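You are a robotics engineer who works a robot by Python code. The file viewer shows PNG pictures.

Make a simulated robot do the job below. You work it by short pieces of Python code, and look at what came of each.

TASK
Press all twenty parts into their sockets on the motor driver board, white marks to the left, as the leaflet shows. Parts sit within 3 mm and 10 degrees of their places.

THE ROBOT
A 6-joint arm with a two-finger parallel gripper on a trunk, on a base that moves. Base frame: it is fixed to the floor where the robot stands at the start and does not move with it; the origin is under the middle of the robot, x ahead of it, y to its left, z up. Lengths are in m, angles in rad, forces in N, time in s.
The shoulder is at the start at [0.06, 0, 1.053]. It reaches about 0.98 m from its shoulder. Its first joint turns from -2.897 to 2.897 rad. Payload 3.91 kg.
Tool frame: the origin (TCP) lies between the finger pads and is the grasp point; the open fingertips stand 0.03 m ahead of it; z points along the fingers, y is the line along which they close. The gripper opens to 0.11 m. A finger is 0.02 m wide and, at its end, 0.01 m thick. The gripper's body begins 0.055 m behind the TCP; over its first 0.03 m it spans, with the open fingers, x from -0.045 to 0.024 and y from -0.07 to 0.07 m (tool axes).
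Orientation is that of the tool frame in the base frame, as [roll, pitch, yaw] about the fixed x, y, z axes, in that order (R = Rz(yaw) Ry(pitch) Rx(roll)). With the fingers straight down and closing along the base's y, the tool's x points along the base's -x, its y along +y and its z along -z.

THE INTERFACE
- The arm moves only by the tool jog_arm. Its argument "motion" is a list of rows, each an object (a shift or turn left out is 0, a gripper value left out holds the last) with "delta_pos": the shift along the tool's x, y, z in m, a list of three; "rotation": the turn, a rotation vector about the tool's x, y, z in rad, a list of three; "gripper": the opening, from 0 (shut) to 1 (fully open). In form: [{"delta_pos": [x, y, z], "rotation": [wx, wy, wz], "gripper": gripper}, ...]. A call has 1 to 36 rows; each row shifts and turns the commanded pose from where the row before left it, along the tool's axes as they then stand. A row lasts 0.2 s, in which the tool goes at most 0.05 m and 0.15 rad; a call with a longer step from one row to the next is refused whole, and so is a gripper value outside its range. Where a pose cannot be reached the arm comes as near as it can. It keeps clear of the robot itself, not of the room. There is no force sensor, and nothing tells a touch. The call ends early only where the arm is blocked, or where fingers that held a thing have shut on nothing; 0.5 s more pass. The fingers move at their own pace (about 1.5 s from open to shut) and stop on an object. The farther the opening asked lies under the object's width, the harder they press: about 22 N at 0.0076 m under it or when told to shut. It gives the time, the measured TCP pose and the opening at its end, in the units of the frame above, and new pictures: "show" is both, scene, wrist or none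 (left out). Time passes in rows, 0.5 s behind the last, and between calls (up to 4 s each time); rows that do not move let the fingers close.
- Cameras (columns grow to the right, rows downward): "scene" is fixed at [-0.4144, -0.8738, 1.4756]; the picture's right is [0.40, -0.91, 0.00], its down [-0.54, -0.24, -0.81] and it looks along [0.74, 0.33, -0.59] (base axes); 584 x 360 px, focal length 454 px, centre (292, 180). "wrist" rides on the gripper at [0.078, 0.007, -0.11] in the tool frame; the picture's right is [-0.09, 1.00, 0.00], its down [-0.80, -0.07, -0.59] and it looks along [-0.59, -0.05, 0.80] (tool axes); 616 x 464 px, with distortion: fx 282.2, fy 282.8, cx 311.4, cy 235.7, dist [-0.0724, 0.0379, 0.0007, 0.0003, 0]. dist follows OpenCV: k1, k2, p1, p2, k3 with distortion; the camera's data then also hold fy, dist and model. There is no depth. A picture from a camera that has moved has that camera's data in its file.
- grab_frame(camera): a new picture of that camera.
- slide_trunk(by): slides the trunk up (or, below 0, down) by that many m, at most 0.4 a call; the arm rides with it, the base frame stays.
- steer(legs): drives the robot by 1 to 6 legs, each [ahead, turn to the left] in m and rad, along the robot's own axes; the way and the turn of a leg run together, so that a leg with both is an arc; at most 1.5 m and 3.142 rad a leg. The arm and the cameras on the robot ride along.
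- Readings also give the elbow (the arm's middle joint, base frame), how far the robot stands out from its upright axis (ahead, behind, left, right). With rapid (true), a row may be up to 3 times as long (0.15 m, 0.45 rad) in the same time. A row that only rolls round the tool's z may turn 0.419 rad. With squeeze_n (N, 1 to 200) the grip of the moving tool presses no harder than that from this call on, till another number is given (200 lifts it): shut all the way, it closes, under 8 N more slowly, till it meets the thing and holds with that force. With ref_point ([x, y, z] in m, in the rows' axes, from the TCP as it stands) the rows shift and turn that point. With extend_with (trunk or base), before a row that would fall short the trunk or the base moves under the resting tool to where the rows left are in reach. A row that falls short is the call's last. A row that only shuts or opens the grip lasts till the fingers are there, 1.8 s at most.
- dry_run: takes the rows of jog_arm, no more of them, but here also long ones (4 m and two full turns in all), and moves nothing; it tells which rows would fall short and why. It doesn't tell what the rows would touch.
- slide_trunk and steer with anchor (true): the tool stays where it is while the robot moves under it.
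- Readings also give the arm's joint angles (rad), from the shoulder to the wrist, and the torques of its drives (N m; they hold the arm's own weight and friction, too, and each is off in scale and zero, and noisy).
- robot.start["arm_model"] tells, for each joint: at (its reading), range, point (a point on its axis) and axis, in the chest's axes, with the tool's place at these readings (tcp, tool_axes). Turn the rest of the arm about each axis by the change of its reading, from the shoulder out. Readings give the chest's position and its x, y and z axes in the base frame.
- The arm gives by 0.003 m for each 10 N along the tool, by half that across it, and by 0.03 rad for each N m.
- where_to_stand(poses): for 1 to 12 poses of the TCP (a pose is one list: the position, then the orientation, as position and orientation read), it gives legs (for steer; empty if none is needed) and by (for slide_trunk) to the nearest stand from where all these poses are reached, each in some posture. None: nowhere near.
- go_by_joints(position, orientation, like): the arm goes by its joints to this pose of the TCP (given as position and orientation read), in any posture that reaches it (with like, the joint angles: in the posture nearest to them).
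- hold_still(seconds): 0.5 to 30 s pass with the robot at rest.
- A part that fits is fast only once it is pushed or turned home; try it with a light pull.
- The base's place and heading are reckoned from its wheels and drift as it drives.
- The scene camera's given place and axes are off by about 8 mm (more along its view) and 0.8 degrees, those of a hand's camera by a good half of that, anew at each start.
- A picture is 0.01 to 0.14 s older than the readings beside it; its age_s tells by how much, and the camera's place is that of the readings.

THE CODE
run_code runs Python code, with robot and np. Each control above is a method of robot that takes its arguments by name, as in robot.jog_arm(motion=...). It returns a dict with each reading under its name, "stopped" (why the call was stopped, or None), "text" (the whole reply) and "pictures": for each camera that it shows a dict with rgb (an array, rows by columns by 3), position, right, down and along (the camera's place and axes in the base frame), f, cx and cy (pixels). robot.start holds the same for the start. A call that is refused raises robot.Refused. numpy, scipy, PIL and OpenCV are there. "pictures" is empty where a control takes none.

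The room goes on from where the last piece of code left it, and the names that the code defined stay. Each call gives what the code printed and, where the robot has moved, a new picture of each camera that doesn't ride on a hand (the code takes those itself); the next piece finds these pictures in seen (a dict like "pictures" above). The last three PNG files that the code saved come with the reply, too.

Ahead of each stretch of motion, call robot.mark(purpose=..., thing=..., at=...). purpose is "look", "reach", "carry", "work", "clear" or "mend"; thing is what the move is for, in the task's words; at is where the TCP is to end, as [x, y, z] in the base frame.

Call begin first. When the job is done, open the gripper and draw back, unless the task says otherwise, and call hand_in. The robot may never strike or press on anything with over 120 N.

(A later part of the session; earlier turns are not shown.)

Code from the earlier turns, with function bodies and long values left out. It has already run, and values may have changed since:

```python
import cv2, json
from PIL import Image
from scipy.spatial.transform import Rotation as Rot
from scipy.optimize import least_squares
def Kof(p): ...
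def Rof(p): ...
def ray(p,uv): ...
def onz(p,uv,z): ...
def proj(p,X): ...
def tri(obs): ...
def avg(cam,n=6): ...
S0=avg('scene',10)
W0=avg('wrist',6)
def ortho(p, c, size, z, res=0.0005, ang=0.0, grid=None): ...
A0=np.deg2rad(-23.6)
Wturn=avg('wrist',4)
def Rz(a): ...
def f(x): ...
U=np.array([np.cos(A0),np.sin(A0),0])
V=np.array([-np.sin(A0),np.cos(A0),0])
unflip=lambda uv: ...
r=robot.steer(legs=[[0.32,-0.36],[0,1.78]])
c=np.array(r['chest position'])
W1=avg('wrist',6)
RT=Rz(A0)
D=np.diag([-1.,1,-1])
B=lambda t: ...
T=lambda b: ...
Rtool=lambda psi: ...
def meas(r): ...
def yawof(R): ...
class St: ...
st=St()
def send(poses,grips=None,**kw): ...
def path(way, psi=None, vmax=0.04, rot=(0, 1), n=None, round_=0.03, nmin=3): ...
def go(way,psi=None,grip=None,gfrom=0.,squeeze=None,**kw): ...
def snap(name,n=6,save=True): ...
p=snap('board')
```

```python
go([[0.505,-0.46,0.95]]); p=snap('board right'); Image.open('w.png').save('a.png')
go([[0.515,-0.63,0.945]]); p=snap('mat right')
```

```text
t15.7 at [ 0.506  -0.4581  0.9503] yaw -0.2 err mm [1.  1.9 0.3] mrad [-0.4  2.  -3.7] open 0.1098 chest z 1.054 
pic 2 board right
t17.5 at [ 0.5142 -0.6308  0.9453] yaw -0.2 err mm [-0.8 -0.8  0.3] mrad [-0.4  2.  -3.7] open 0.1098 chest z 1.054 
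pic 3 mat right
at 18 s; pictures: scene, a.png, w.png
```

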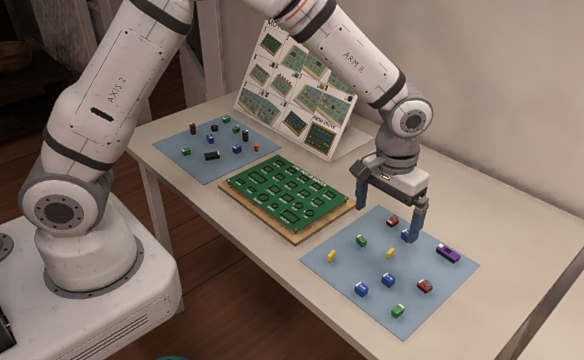

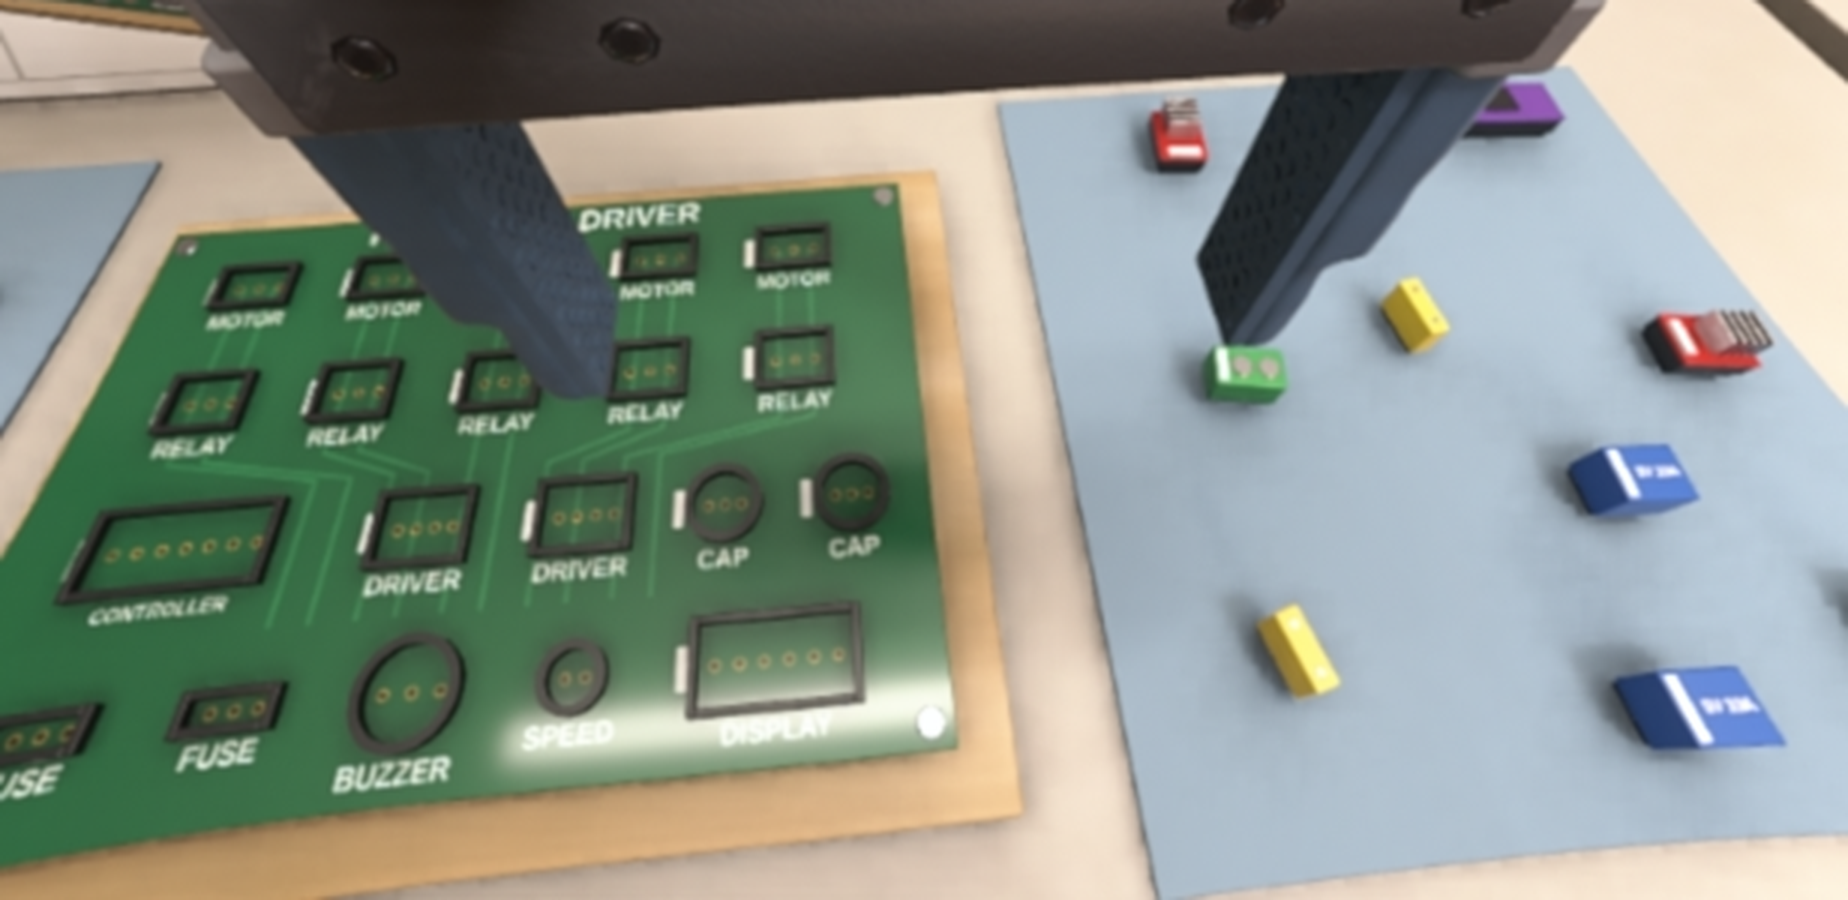

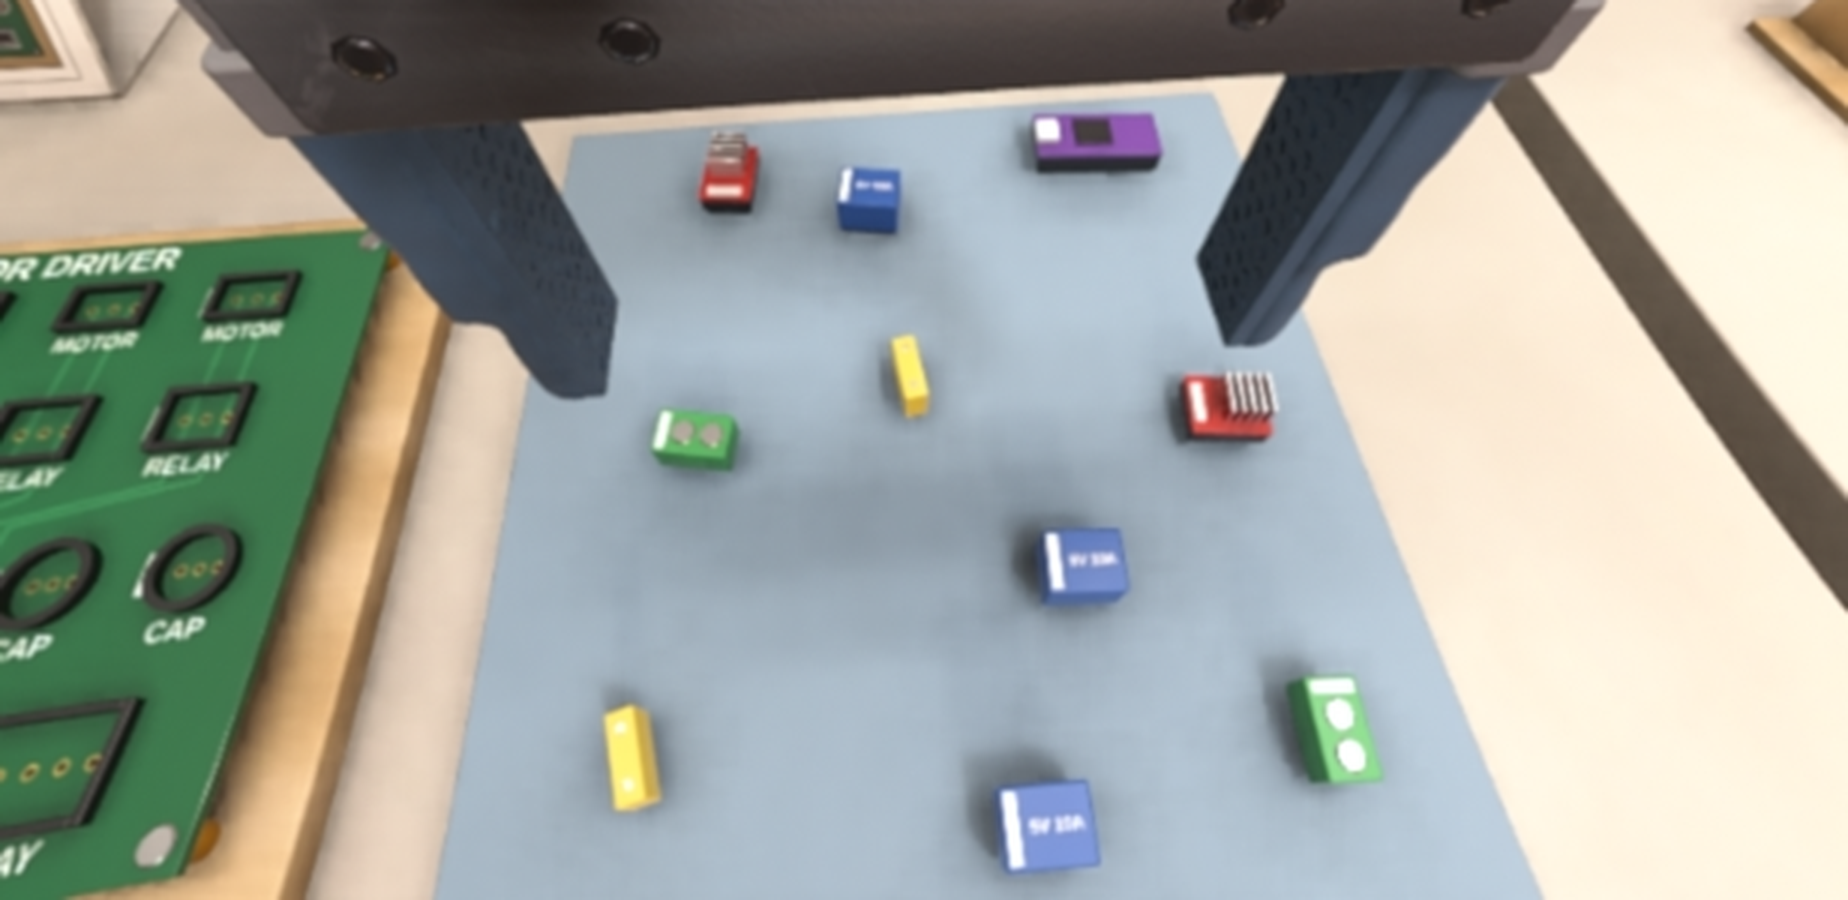

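```python
def camT(p):  # the reported camera in table frame
    q=dict(p); 
    for k in('position','right','down','along'): q[k]=T(p[k])
    return q
u3=lambda uv:np.array([615,299])-((np.array(uv,float)+.5)/3-.5)
P=[camT(p) for p in st.pics]
print(tri([(P[1],u3((1467,647))),(P[2],u3((931,722))),(P[3],u3((156,845))),(P[0],unflip((1032,768)))]))
print(tri([(P[1],u3((973,633))),(P[2],u3((411,693)))]))
print(tri([(P[1],u3((707,503))),(P[2],u3((186,549)))]))
print(tri([(P[1],u3((1326,442))),(P[2],u3((852,494))),(P[3],u3((200,569)))]))
print('mat',tri([(P[2],u3((998,102))),(P[3],u3((573,137))),(P[0],unflip((936,474)))]))
print('mat',tri([(P[1],u3((1690,823))),(P[0],unflip((1133,846)))]))
for p in st.pics:
    print(p['R'].T@(p['position']-p['P']),Rot.from_matrix(p['R'].T@Rof(p)).as_rotvec())
o=[ortho(q,(0.52,-0.34),(0.28,0.2),0.828,0.0003) for q in P]
Image.fromarray(np.vstack([np.hstack(o[:2]),np.hstack(o[2:])])).save('a.png')
```

```text
(array([ 0.4439, -0.4579,  0.8257]), [0.001662146394161984, 0.0001636172728306122, 0.00017010266833331146, 0.0013667636863335145])
(array([ 0.4612, -0.3307,  0.8253]), [0.000670987745566233, 0.0006709877455663665])
(array([ 0.5008, -0.2608,  0.8253]), [0.0004870721105187706, 0.0004870721105186641])
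(array([ 0.5013, -0.4416,  0.8242]), [0.000987254309018432, 0.0006246286261827682, 0.00047485450198799076])
mat (array([ 0.6582, -0.5099,  0.8043]), [0.001481647724307107, 0.0010644427294321142, 0.0015422752836185046])
mat (array([ 0.4011, -0.538 ,  0.7633]), [0.001163112135496957, 0.0011631121354970114])
[ 0.0781  0.0071 -0.1106] [-0.479  -0.5272  1.5972]
[ 0.0767  0.0066 -0.1094] [-0.4828 -0.5252  1.5929]
[ 0.0772  0.0059 -0.111 ] [-0.4819 -0.5265  1.5973]
[ 0.0781  0.007  -0.1099] [-0.4835 -0.5253  1.5983]
at 18 s; pictures: a.png
```

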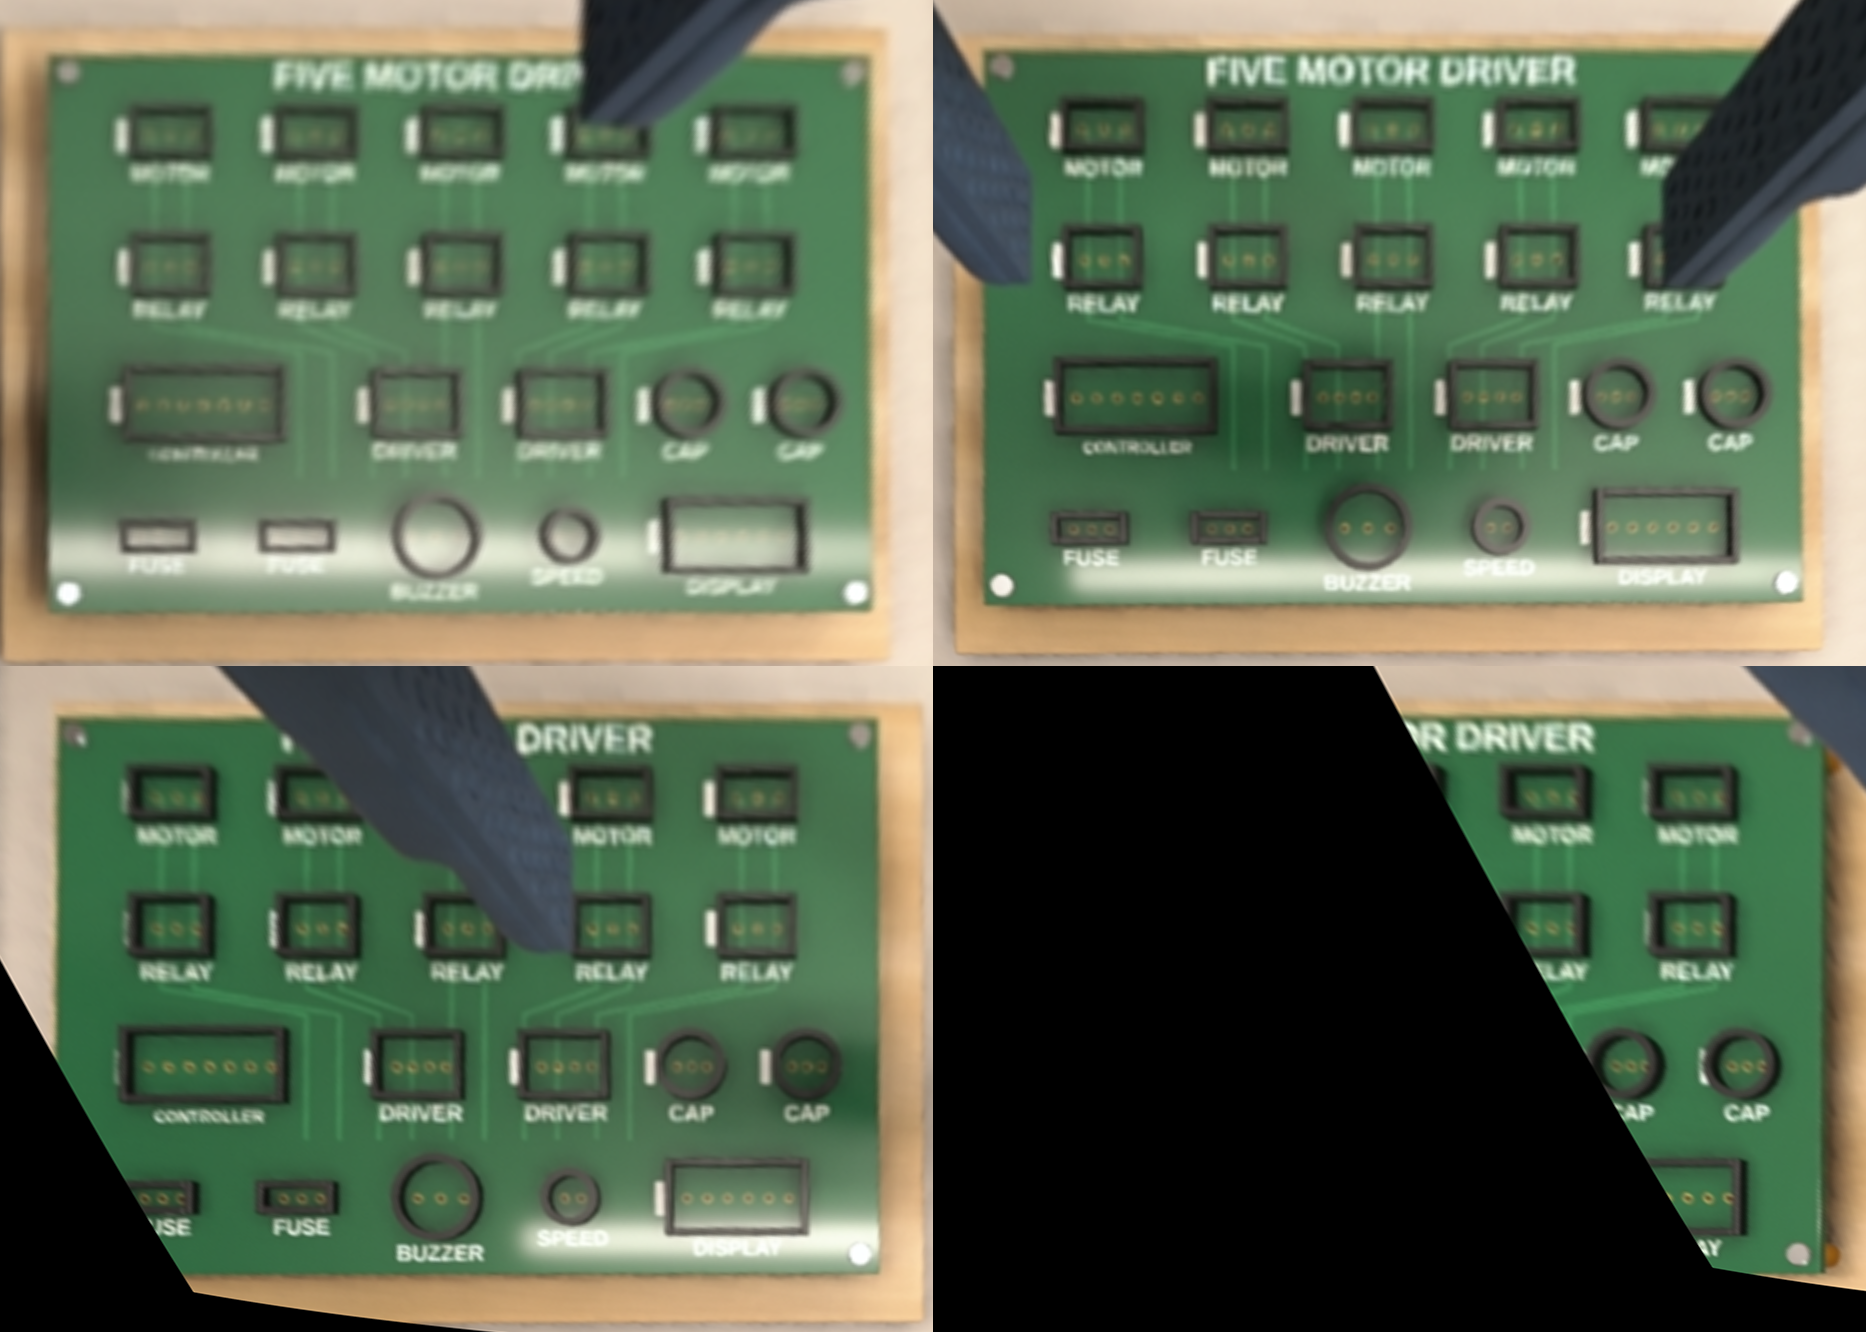

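```python
from scipy import ndimage as ndi
def cam(p,pos,Rm):
    q=dict(p); q['position']=np.array(pos); q['right'],q['down'],q['along']=Rm.T; return q
# board coordinates: a forward, b left; first guess from picture 1
px={'M':[(1102+145*i,131) for i in range(5)],'R':[(1102+145*i,261) for i in range(5)],'C':[(1138,398)],'D':[(1348,397),(1492,397)],'K':[(1616,397),(1731,397)],'F':[(1091,529),(1229,529)],'B':[(1367,528)],'S':[(1499,528)],'Y':[(1662,527)]}
NR=dict(M=3,R=3,C=7,D=4,K=3,F=3,B=3,S=2,Y=6); SP=dict(M=6.6,R=6.3,C=6.2,D=5.1,K=5.3,F=6,B=7,S=5.5,Y=6.1)
LO=dict(M=37,R=43,C=49,D=46,K=46,F=29,B=55,S=40,Y=49); LW=dict(M=27,R=26,C=36,D=29,K=18,F=21,B=30,S=25,Y=30)
ZB=0.8252
F={}  # features: name -> [u,v], half size
for k,l in px.items():
    for i,(x,y) in enumerate(l):
        for nm,yy,hs in(('r',y,(0.0028,NR[k]*SP[k]/2000-0.0005)),('t',y+LO[k],(0.0042,LW[k]/2000))):
            X=np.array([0.52+(333-yy)*.0003,-0.34-(x-933-466.5)*.0003,0.828])
            X=onz(P[1],proj(P[1],X),ZB)[0]; F[nm+k+str(i)]=dict(X=X[:2],hs=hs)
for i,(x,w_) in enumerate([(1248,.015),(1365,.022),(1510,.022)]):
    X=np.array([0.52+(333-72)*.0003,-0.34-(x-933-466.5)*.0003,0.828]); F['tT%d'%i]=dict(X=onz(P[1],proj(P[1],X),ZB)[0][:2],hs=(0.005,w_))
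RES=0.00025
def patch(q,X,hs,z,img,m=0.):
    a=np.arange(-round((hs[0]+m)/RES),round((hs[0]+m)/RES)+1)*RES; b=np.arange(-round((hs[1]+m)/RES),round((hs[1]+m)/RES)+1)*RES
    bb,aa=np.meshgrid(-b,-a); uv=proj(q,np.c_[X[0]+aa.ravel(),X[1]+bb.ravel(),np.full(aa.size,z)]).astype(np.float32).reshape(*aa.shape,2)
    return cv2.remap(img,uv[...,0],uv[...,1],cv2.INTER_CUBIC),uv
def match(big,tm):
    c=cv2.matchTemplate(big,tm,cv2.TM_CCOEFF_NORMED); i,j=np.unravel_index(c.argmax(),c.shape)
    if i in(0,c.shape[0]-1) or j in(0,c.shape[1]-1): return None,0
    di=.5*(c[i-1,j]-c[i+1,j])/(c[i-1,j]-2*c[i,j]+c[i+1,j]); dj=.5*(c[i,j-1]-c[i,j+1])/(c[i,j-1]-2*c[i,j]+c[i,j+1])
    return -RES*np.array([i+di-(c.shape[0]-1)/2,j+dj-(c.shape[1]-1)/2]),float(c[i,j])
def ringT(k,hs,sp=None,sig=0.00065):
    sp=(sp or SP[k])/1000
    a=np.arange(-round(hs[0]/RES),round(hs[0]/RES)+1)*RES; b=np.arange(-round(hs[1]/RES),round(hs[1]/RES)+1)*RES; bb,aa=np.meshgrid(b,a)
    return sum(np.exp(-(np.hypot(aa,bb-(i-(NR[k]-1)/2)*sp)-0.0012)**2/(2*sig**2)) for i in range(NR[k])).astype(np.float32)
red=lambda q:q['rgb'][...,0].astype(np.float32)
for nm,f_ in F.items():
    if nm[0]!='r': continue
    out=[]
    for j in(1,2):
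        big,_=patch(P[j],f_['X'],f_['hs'],ZB,red(P[j]),0.0025)
        best=max([(match(big,ringT(nm[1],f_['hs'],s))[::-1]+(s,)) for s in np.arange(4.6,7.8,.05)],key=lambda x:x[0])
        out.append((round(best[0],2),None if best[1] is None else ((f_['X']+best[1])*1000).round(1),round(best[2],2)))
    print(nm,out)
Image.fromarray(ortho(P[1],(0.52,-0.34),(0.26,0.18),ZB,0.00015)[...,0]).save('a.png')
```

```text
rM0 [(0.85, array([ 582.5, -250.6]), np.float64(6.35)), (0.84, array([ 581.9, -251. ]), np.float64(6.05))]
rM1 [(0.87, array([ 582.5, -294.3]), np.float64(6.3)), (0.82, array([ 581.8, -295. ]), np.float64(6.1))]
rM2 [(0.76, array([ 582.5, -338.1]), np.float64(6.05)), (0.17, array([ 583.2, -336.8]), np.float64(7.75))]
rM3 [(0.7, array([ 582.7, -381.6]), np.float64(5.75)), (0.78, array([ 581.9, -383.1]), np.float64(6.25))]
rM4 [(0.59, array([ 582.9, -423.8]), np.float64(4.8)), (0.78, array([ 581.8, -427. ]), np.float64(6.0))]
rR0 [(0.88, array([ 543.2, -250.7]), np.float64(5.8)), (0.88, array([ 542.5, -250.7]), np.float64(5.75))]
rR1 [(0.88, array([ 543.3, -294.4]), np.float64(5.9)), (0.87, array([ 542.6, -294.9]), np.float64(5.85))]
rR2 [(0.89, array([ 543.4, -338.2]), np.float64(5.75)), (0.89, array([ 542.5, -339. ]), np.float64(5.85))]
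rR3 [(0.81, array([ 543.5, -381.9]), np.float64(5.8)), (0.88, array([ 542.4, -383. ]), np.float64(5.9))]
rR4 [(0.36, array([ 544.7, -425.9]), np.float64(7.35)), (0.87, array([ 542.4, -427. ]), np.float64(5.75))]
rC0 [(0.87, array([ 501.5, -260.6]), np.float64(6.15)), (0.9, array([ 500.6, -260.6]), np.float64(6.2))]
rD0 [(0.86, array([ 501.8, -324.5]), np.float64(4.9)), (0.9, array([ 500.5, -324.9]), np.float64(5.0))]
rD1 [(0.84, array([ 501.9, -368.3]), np.float64(4.9)), (0.86, array([ 500.6, -369. ]), np.float64(5.05))]
rK0 [(0.74, array([ 501.9, -405.7]), np.float64(4.6)), (0.89, array([ 500.6, -407. ]), np.float64(4.6))]
rK1 [(0.74, array([ 502. , -440.3]), np.float64(4.6)), (0.85, array([ 500.7, -441.9]), np.float64(4.6))]
rF0 [(0.82, array([ 461.4, -246.8]), np.float64(5.4)), (0.77, array([ 460.6, -246.5]), np.float64(5.6))]
rF1 [(0.79, array([ 461.8, -288.7]), np.float64(5.25)), (0.88, array([ 460.6, -288.7]), np.float64(5.6))]
rB0 [(0.83, array([ 461.8, -330.5]), np.float64(6.8)), (0.92, array([ 460.6, -330.8]), np.float64(7.0))]
rS0 [(0.73, array([ 462. , -370.2]), np.float64(4.6)), (0.84, array([ 460.5, -371. ]), np.float64(4.95))]
rY0 [(0.88, array([ 462.1, -420.1]), np.float64(6.1)), (0.78, array([ 460.5, -421. ]), np.float64(6.15))]
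at 18 s; pictures: a.png
```

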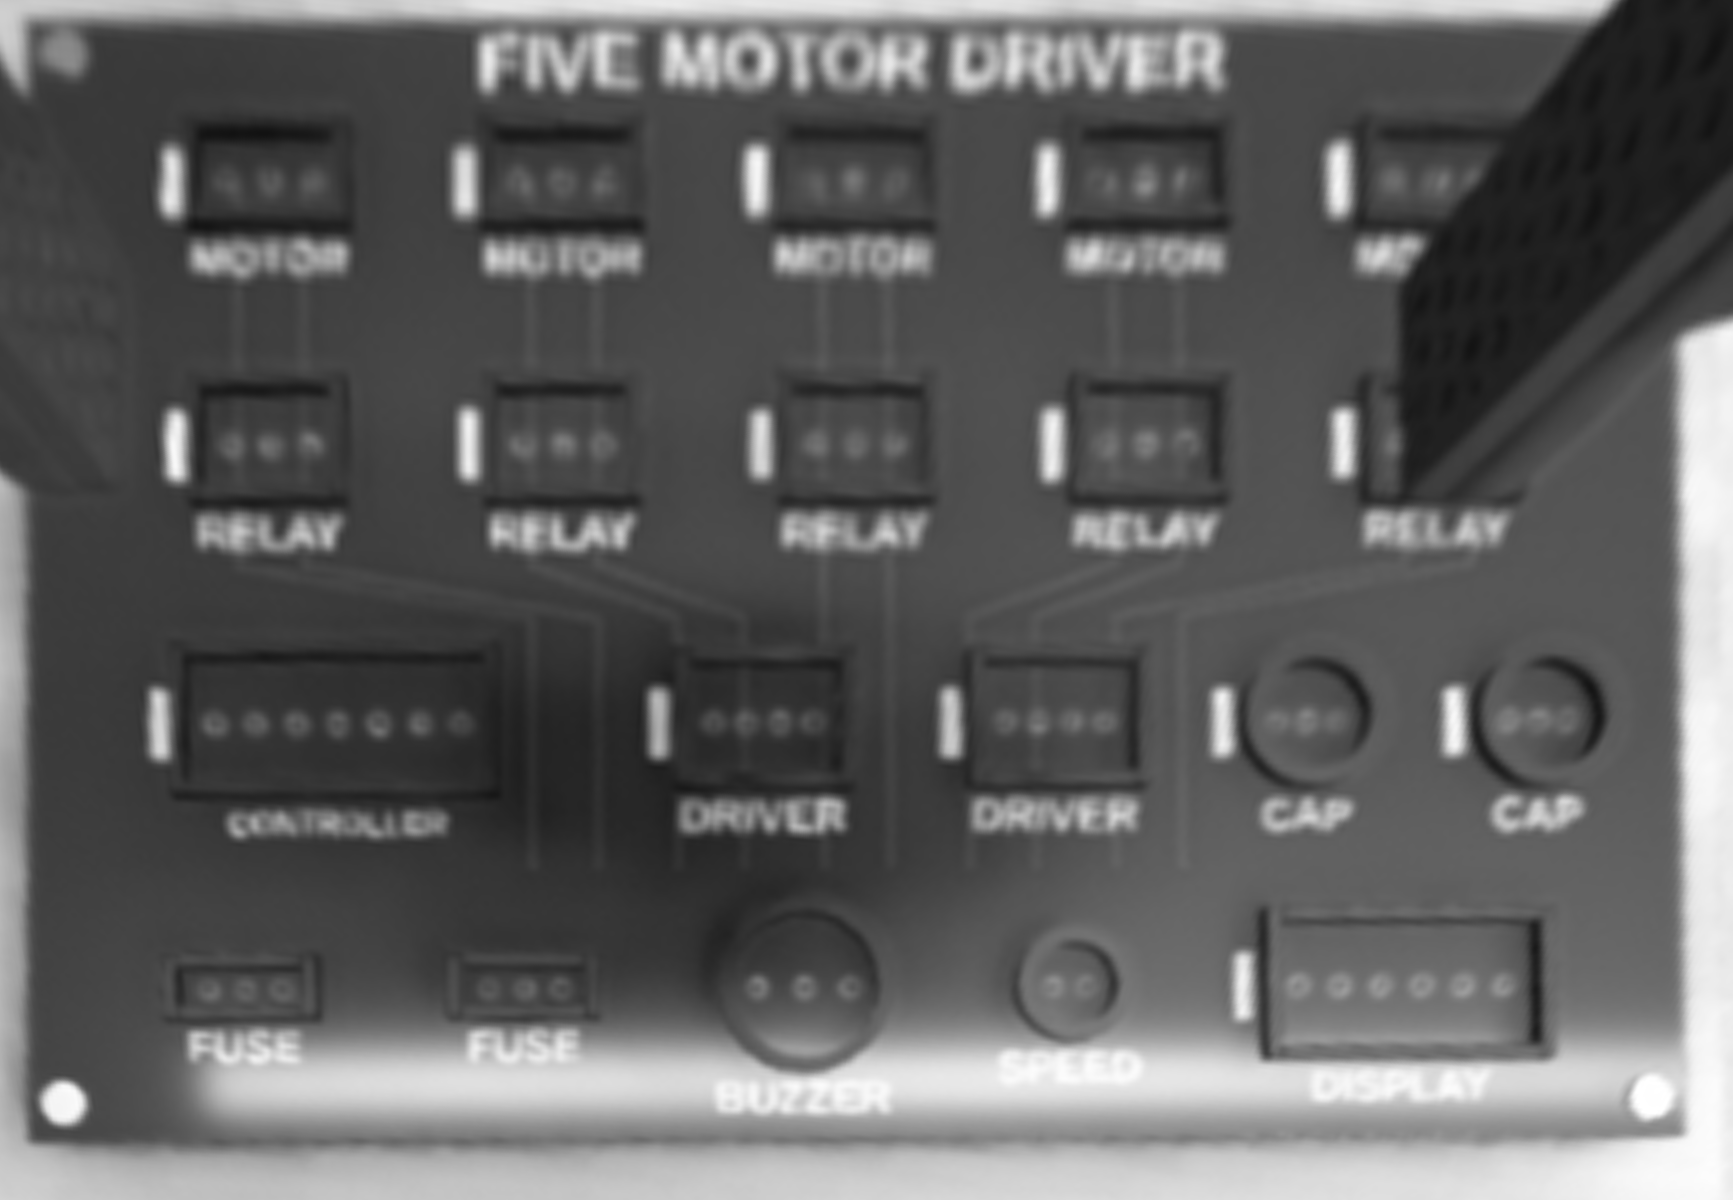

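```python
SP.update(M=6.2,R=5.85,C=6.2,D=5.0,K=4.4,F=5.5,B=6.9,S=4.8,Y=6.15)
SOCK={}
for k,a,bs in [('M',62,[88,44,0,-44,-88]),('R',22,[88,44,0,-44,-88]),('C',-20,[78]),('D',-20,[14,-30]),('K',-20,[-68,-103]),('F',-60,[92,50]),('B',-60,[8]),('S',-60,[-32]),('Y',-60,[-82])]:
    for i,b in enumerate(bs): SOCK[k+str(i)]=np.array([a,b])/1000
bd=np.array([0.5205,-0.339,ZB,0.])
def b2t(ab,bd,h=0.): 
    ab=np.array(ab,float).reshape(-1,2); return np.c_[ab,np.full(len(ab),h)]@Rz(bd[3]).T+bd[:3]
def inB(q,bd): return cam(q,Rz(bd[3]).T@(q['position']-bd[:3]),Rz(bd[3]).T@Rof(q))
def rings(q,bd,m=0.003,thr=0.72):
    qb=inB(q,bd); o={}
    for nm,X in SOCK.items():
        k=nm[0];hs=(0.0025,NR[k]*SP[k]/2000-0.0005)
        big,uv=patch(qb,X,hs,0,red(q),m)
        if uv.min()<1 or uv[...,0].max()>614 or uv[...,1].max()>275: continue
        d,c=match(big,ringT(k,hs))
        if c>thr: o[nm]=proj(qb,[*(X+d),0])[0]
    return o
def pert(q,x): return cam(q,q['position']+x[:3],Rot.from_rotvec(x[3:6]).as_matrix()@Rof(q))
PB=[]
for j,q in enumerate(P):
    o=rings(q,bd,0.004,0.7)
    X=b2t([SOCK[n] for n in o],bd);uv=np.array(list(o.values()))
    s=least_squares(lambda x:np.r_[(proj(pert(q,x),X)-uv).ravel()/0.15,x[:3]/0.01,x[3:]/0.02],np.zeros(6),loss='soft_l1')
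    print(j,len(o),s.x*1000,'rms',np.sqrt(np.mean(s.fun[:-6]**2))*.15); PB.append(pert(q,s.x))
    print({n:tuple(((onz(PB[-1],o[n],ZB)[0]-x)[:2]*1000).round(1).tolist()) for n,x in zip(o,X)})
# nominal hand-eye
HE0t=np.mean([p['R'].T@(p['position']-p['P']) for p in st.pics],0); HE0R=Rot.from_matrix([p['R'].T@Rof(p) for p in st.pics]).mean().as_matrix()
qt=cam(st.pics[3],HE0t,HE0R)
for uv in [(605,393),(617,298),(1228,343),(1198,260)]: print(onz(qt,u3(uv),0.03)[0])
im=st.pics[3]['rgb'][:300][::-1,::-1]
Image.fromarray((255*(np.hstack([im[20:150,90:220],im[10:140,385:515]])/255.)**.55).astype(np.uint8)).resize((260*7,130*7),Image.BICUBIC).save('a.png')
```

```text
0 5 [ -7.4784  -0.7584  -0.8975   2.94   -23.9574   1.8001] rms 0.0404225510568024
{'M0': (-0.0, 0.0), 'M1': (-0.1, -0.0), 'R0': (0.1, 0.1), 'R1': (0.0, -0.0), 'D0': (0.0, -0.0)}
1 17 [-3.2869  0.4834  0.6052 -2.9599 -7.6615 -3.8522] rms 0.10886281689429674
{'M0': (-0.1, -0.0), 'M1': (-0.2, 0.0), 'M2': (-0.3, -0.2), 'R0': (0.1, 0.0), 'R1': (0.1, -0.0), 'R2': (0.1, -0.1), 'R3': (0.2, -0.1), 'C0': (0.0, 0.1), 'D0': (0.1, -0.0), 'D1': (0.1, -0.1), 'K0': (0.0, 0.1), 'K1': (0.1, 0.1), 'F0': (-0.2, -0.0), 'F1': (-0.1, 0.0), 'B0': (-0.1, 0.0), 'S0': (0.0, 0.1), 'Y0': (-0.1, 0.1)}
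2 18 [-2.1742  1.2194 -0.0039 -4.9468 -7.996  -1.8987] rms 0.11210325826275098
{'M0': (-0.3, -0.0), 'M1': (-0.3, 0.0), 'M3': (-0.1, -0.1), 'M4': (-0.1, -0.1), 'R0': (0.0, 0.1), 'R1': (0.1, 0.0), 'R2': (0.1, 0.0), 'R3': (0.1, -0.0), 'R4': (0.1, -0.0), 'C0': (0.1, -0.0), 'D0': (0.0, 0.0), 'D1': (-0.0, -0.0), 'K0': (0.1, 0.0), 'K1': (0.1, 0.0), 'F1': (0.0, -0.0), 'B0': (0.0, -0.0), 'S0': (-0.2, -0.0), 'Y0': (-0.2, 0.0)}
3 4 [ -2.9531   2.8947   1.0533 -11.0408 -10.6264  -2.28  ] rms 0.026898382161009492
{'M3': (0.0, 0.0), 'M4': (-0.0, -0.0), 'R4': (0.0, -0.0), 'K1': (-0.0, 0.0)}
[0.0137 0.0556 0.03  ]
[-0.0055  0.0556  0.03  ]
[ 0.0139 -0.0573  0.03  ]
[-0.0041 -0.0568  0.03  ]
at 18 s; pictures: a.png
```

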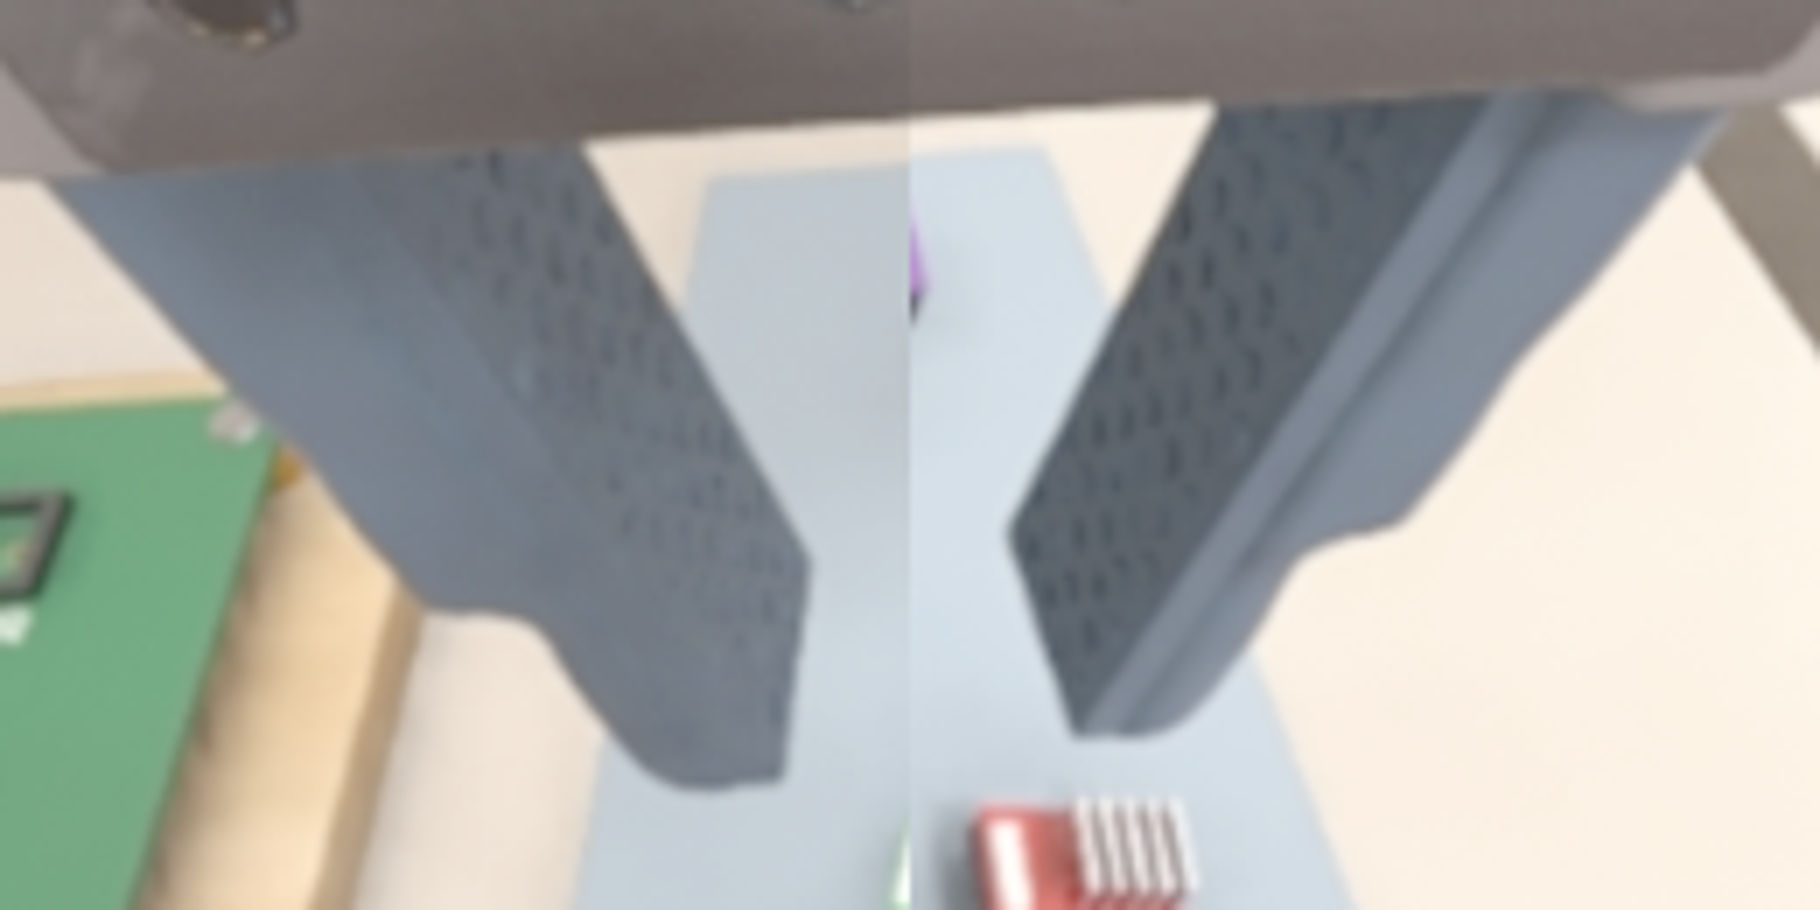

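```python
TX={}
for nm,f_ in F.items():
    if nm[0]!='t': continue
    X=onz(inB(PB[1],bd),proj(P[1],[*f_['X'],ZB]),0)[0][:2]
    j=2 if nm in('tM3','tM4','tR4','tR3','tK0','tK1','tD1','tB0','tT2') else 1
    hs=(0.0036,f_['hs'][1]) if nm[1]!='T' else (0.0045,f_['hs'][1])
    TX[nm]=dict(X=X,hs=hs,T=patch(inB(PB[j],bd),X,hs,0,red(PB[j]))[0])
def feats(q,bd,m=0.003):
    o={'r'+k:(SOCK[k],v) for k,v in rings(q,bd,m,0.75).items()}; qb=inB(q,bd)
    for nm,t in TX.items():
        if nm in('tS0','tY0'): continue
        big,uv=patch(qb,t['X'],t['hs'],0,red(q),m)
        if uv.min()<1 or uv[...,0].max()>614 or uv[...,1].max()>275: continue
        d,c=match(big,t['T'])
        if c>0.8: o[nm]=(t['X'],proj(qb,[*(t['X']+d),0])[0])
    return o
def edges(q,A,Bb,rad=2.5,step=1.5,trim=0.12,minG=4.,img=None):
    A,Bb=np.array(A,float),np.array(Bb,float); L=np.linalg.norm(np.diff(proj(q,[A,Bb]),axis=0)); n=max(3,int(L/step))
    t=np.linspace(trim,1-trim,n); X=A+(Bb-A)*t[:,None]; c=proj(q,X); d=proj(q,X+(Bb-A)*1e-3)-c; d/=np.linalg.norm(d,axis=1)[:,None]+1e-12; nr=np.c_[-d[:,1],d[:,0]]
    s=np.arange(-rad-1.5,rad+1.51,0.125); g=(c[:,None]+nr[:,None]*s[None,:,None]).astype(np.float32)
    pr=cv2.remap(q['rgb'].astype(np.float32) if img is None else img,g[...,0],g[...,1],cv2.INTER_CUBIC)
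    G=np.linalg.norm(ndi.gaussian_filter1d(pr,4,axis=1,order=1,mode='nearest'),axis=2)*8
    ok=np.abs(s)<=rad; loc=np.zeros_like(G,bool); loc[:,1:-1]=(G[:,1:-1]>=G[:,:-2])&(G[:,1:-1]>G[:,2:])
    Gs=G*loc*ok*np.exp(-.5*(s/rad)**2); k=Gs.argmax(1); w=G[np.arange(n),k]*(Gs.max(1)>0)
    good=(w>minG)&(c[:,0]>3)&(c[:,0]<q['rgb'].shape[1]-4)&(c[:,1]>3)
    return t[good],(c+nr*s[k][:,None])[good],nr[good],w[good]
def fsegs(g,w):
    S=[]
    for sg in(1,-1):
        y=sg*g/2
        S+=[([-w,y,0.0],[-w,y,0.03]),([-w,y,.03],[w,y,.03]),([w,y,.03],[w,y+sg*.004,.03])]
    return S
def toolT(p): return T(p['P']),RT.T@p['R']
he=np.array([-0.005,0,0.0034,0,0,0]); FW=0.009
def camtool(p,he): return pert(cam(p,HE0t,HE0R),he)
def camat(p,Pt,Rt,he):
    c=camtool(p,he); return cam(p,Pt+Rt@c['position'],Rt@Rof(c))
def prior(p):
    # mean of the two independent readings of the tool pose
    P1,R1=toolT(p); R2=RT.T@Rof(p)@HE0R.T; P2=T(p['position'])-R2@HE0t
    return (P1+P2)/2,Rot.from_matrix([R1,R2]).mean().as_matrix()
for j,p in enumerate(st.pics): p['obs']=feats(PB[j],bd); print(j,len(p['obs']))
FE=[]
for j in(2,3):
    q=camtool(st.pics[j],he); FE.append((j,[edges(q,a,b,3) for a,b in fsegs(0.1098,FW)]))
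def BA(show=True):
    global he,bd,FW
    ids=[j for j,p in enumerate(st.pics) if len(p.get('obs',{}))>=4]; pri={j:prior(st.pics[j]) for j in ids}
    def res(x):
        h,b,w=x[:6],x[6:10],x[10]; out=[h[:3]/0.005,h[3:]/0.008,[(w-0.0095)/0.001]]
        for i,j in enumerate(ids):
            p=st.pics[j];d=x[11+6*i:17+6*i];q=camat(p,pri[j][0]+d[:3],Rot.from_rotvec(d[3:]).as_matrix()@pri[j][1],h)
            X=b2t([v[0] for v in p['obs'].values()],b);uv=np.array([v[1] for v in p['obs'].values()])
            out+=[(proj(q,X)-uv).ravel()/0.2,d[:3]/0.0004,d[3:]/0.0015]
        for j,E in FE:
            q=camtool(st.pics[j],h)
            for (a,b_),(t,c,n,_) in zip(fsegs(st.pics[j]['open'],w),E):
                if len(t): a,b_=np.array(a),np.array(b_); out.append(((proj(q,a+(b_-a)*t[:,None])-c)*n).sum(1)/0.4/np.sqrt(len(t)))
        return np.concatenate(out)
    s=least_squares(res,np.r_[he,bd,FW,np.zeros(6*len(ids))],loss='soft_l1',x_scale=1e-3,f_scale=1.5)
    he,bd,FW=s.x[:6],s.x[6:10],s.x[10]; sd=np.sqrt(np.diag(np.linalg.inv(s.jac.T@s.jac)))
    if show:
        print('he',he*1000,'+-',sd[:6]*1000);print('bd',bd*1000,'+-',sd[6:10]*1000,'fw',FW,'rms',np.sqrt(np.mean(s.fun**2)))
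    for i,j in enumerate(ids):
        d=s.x[11+6*i:17+6*i];p=st.pics[j];p['tP']=pri[j][0]+d[:3];p['tR']=Rot.from_rotvec(d[3:]).as_matrix()@pri[j][1]
        if show: print(j,p['name'],(d*1000).round(1),'vs cmd',((p['tP']-T(p['cP']))*1000).round(1),(Rot.from_matrix(p['tR']@(RT.T@p['cR']).T).as_rotvec()*1000).round(1))
BA()
def C(j):
    p=st.pics[j] if isinstance(j,(int,np.integer)) else j
    Pt,Rt=(p['tP'],p['tR']) if 'tP' in p else prior(p); return camat(p,Pt,Rt,he)
print('mat',tri([(C(2),u3((998,102))),(C(3),u3((573,137))),(C(0),unflip((936,474)))]))
print('mat',tri([(C(1),u3((1690,823))),(C(0),unflip((1133,846)))]))
```

```text
0 23
1 32
2 32
3 9
he [-3.9093  1.2441  3.0156  3.0547 -7.7062  2.8571] +- [0.2176 0.2536 0.3086 1.1884 1.3256 1.4701]
bd [ 526.8108 -338.7135  821.8643   -0.7947] +- [0.3632 0.2988 0.397  1.4966] fw 0.008363939942472736 rms 0.7799720333029722
0 stand [ 0.2  0.4  0.3  2.  -1.1  1.1] vs cmd [-0.2  0.4  0.4] [ 1.  -0.5  0.5]
1 board [-0.4 -0.3 -0.2 -0.  -0.1 -0.1] vs cmd [-0.6  1.   0.3] [-0.4  1.7 -3.9]
2 board right [ 0.4 -0.3  0.  -1.3 -0.2 -0.4] vs cmd [1.6 1.1 0.7] [-1.6  1.7 -4.6]
3 mat right [-0.2  0.3 -0.  -0.4  1.2 -0.2] vs cmd [-1.2 -0.2  0.1] [ 0.2  2.9 -4.6]
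mat (array([ 0.6656, -0.5101,  0.8018]), [0.0009862612741231458, 0.0005262769121768479, 0.0006282089100663449])
mat (array([ 0.4098, -0.5081,  0.7988]), [0.0004957890893195274, 0.0004957890893196328])
at 18 s; pictures: none, as the robot has not moved
```

```python
def crop3(j,uv,h=22,k=9):
    im=st.pics[j]['rgb'][:300][::-1,::-1]; x,y=int(uv[0]/3),int(uv[1]/3); im=np.pad(im,((h,h),(h,h),(0,0)))
    return np.array(Image.fromarray(im[y:y+2*h,x:x+2*h]).resize((2*h*k,2*h*k),Image.BICUBIC))
L=[(2,(1707,340)),(2,(1633,478)),(2,(1245,372)),(2,(1415,315)),(3,(1095,142)),(3,(728,175)),(3,(868,200)),(1,(1780,90)),(1,(65,240)),(1,(200,240)),(1,(1770,590)),(1,(110,600))]
c=[crop3(*a,h=26) for a in L]
Image.fromarray(np.vstack([np.hstack(c[i:i+4]) for i in(0,4,8)])).save('a.png')
Image.fromarray(S0['rgb'][200:330,310:475]).resize((1650,1300),Image.BICUBIC).save('b.png')
```

```text
at 18 s; pictures: a.png, b.png
```

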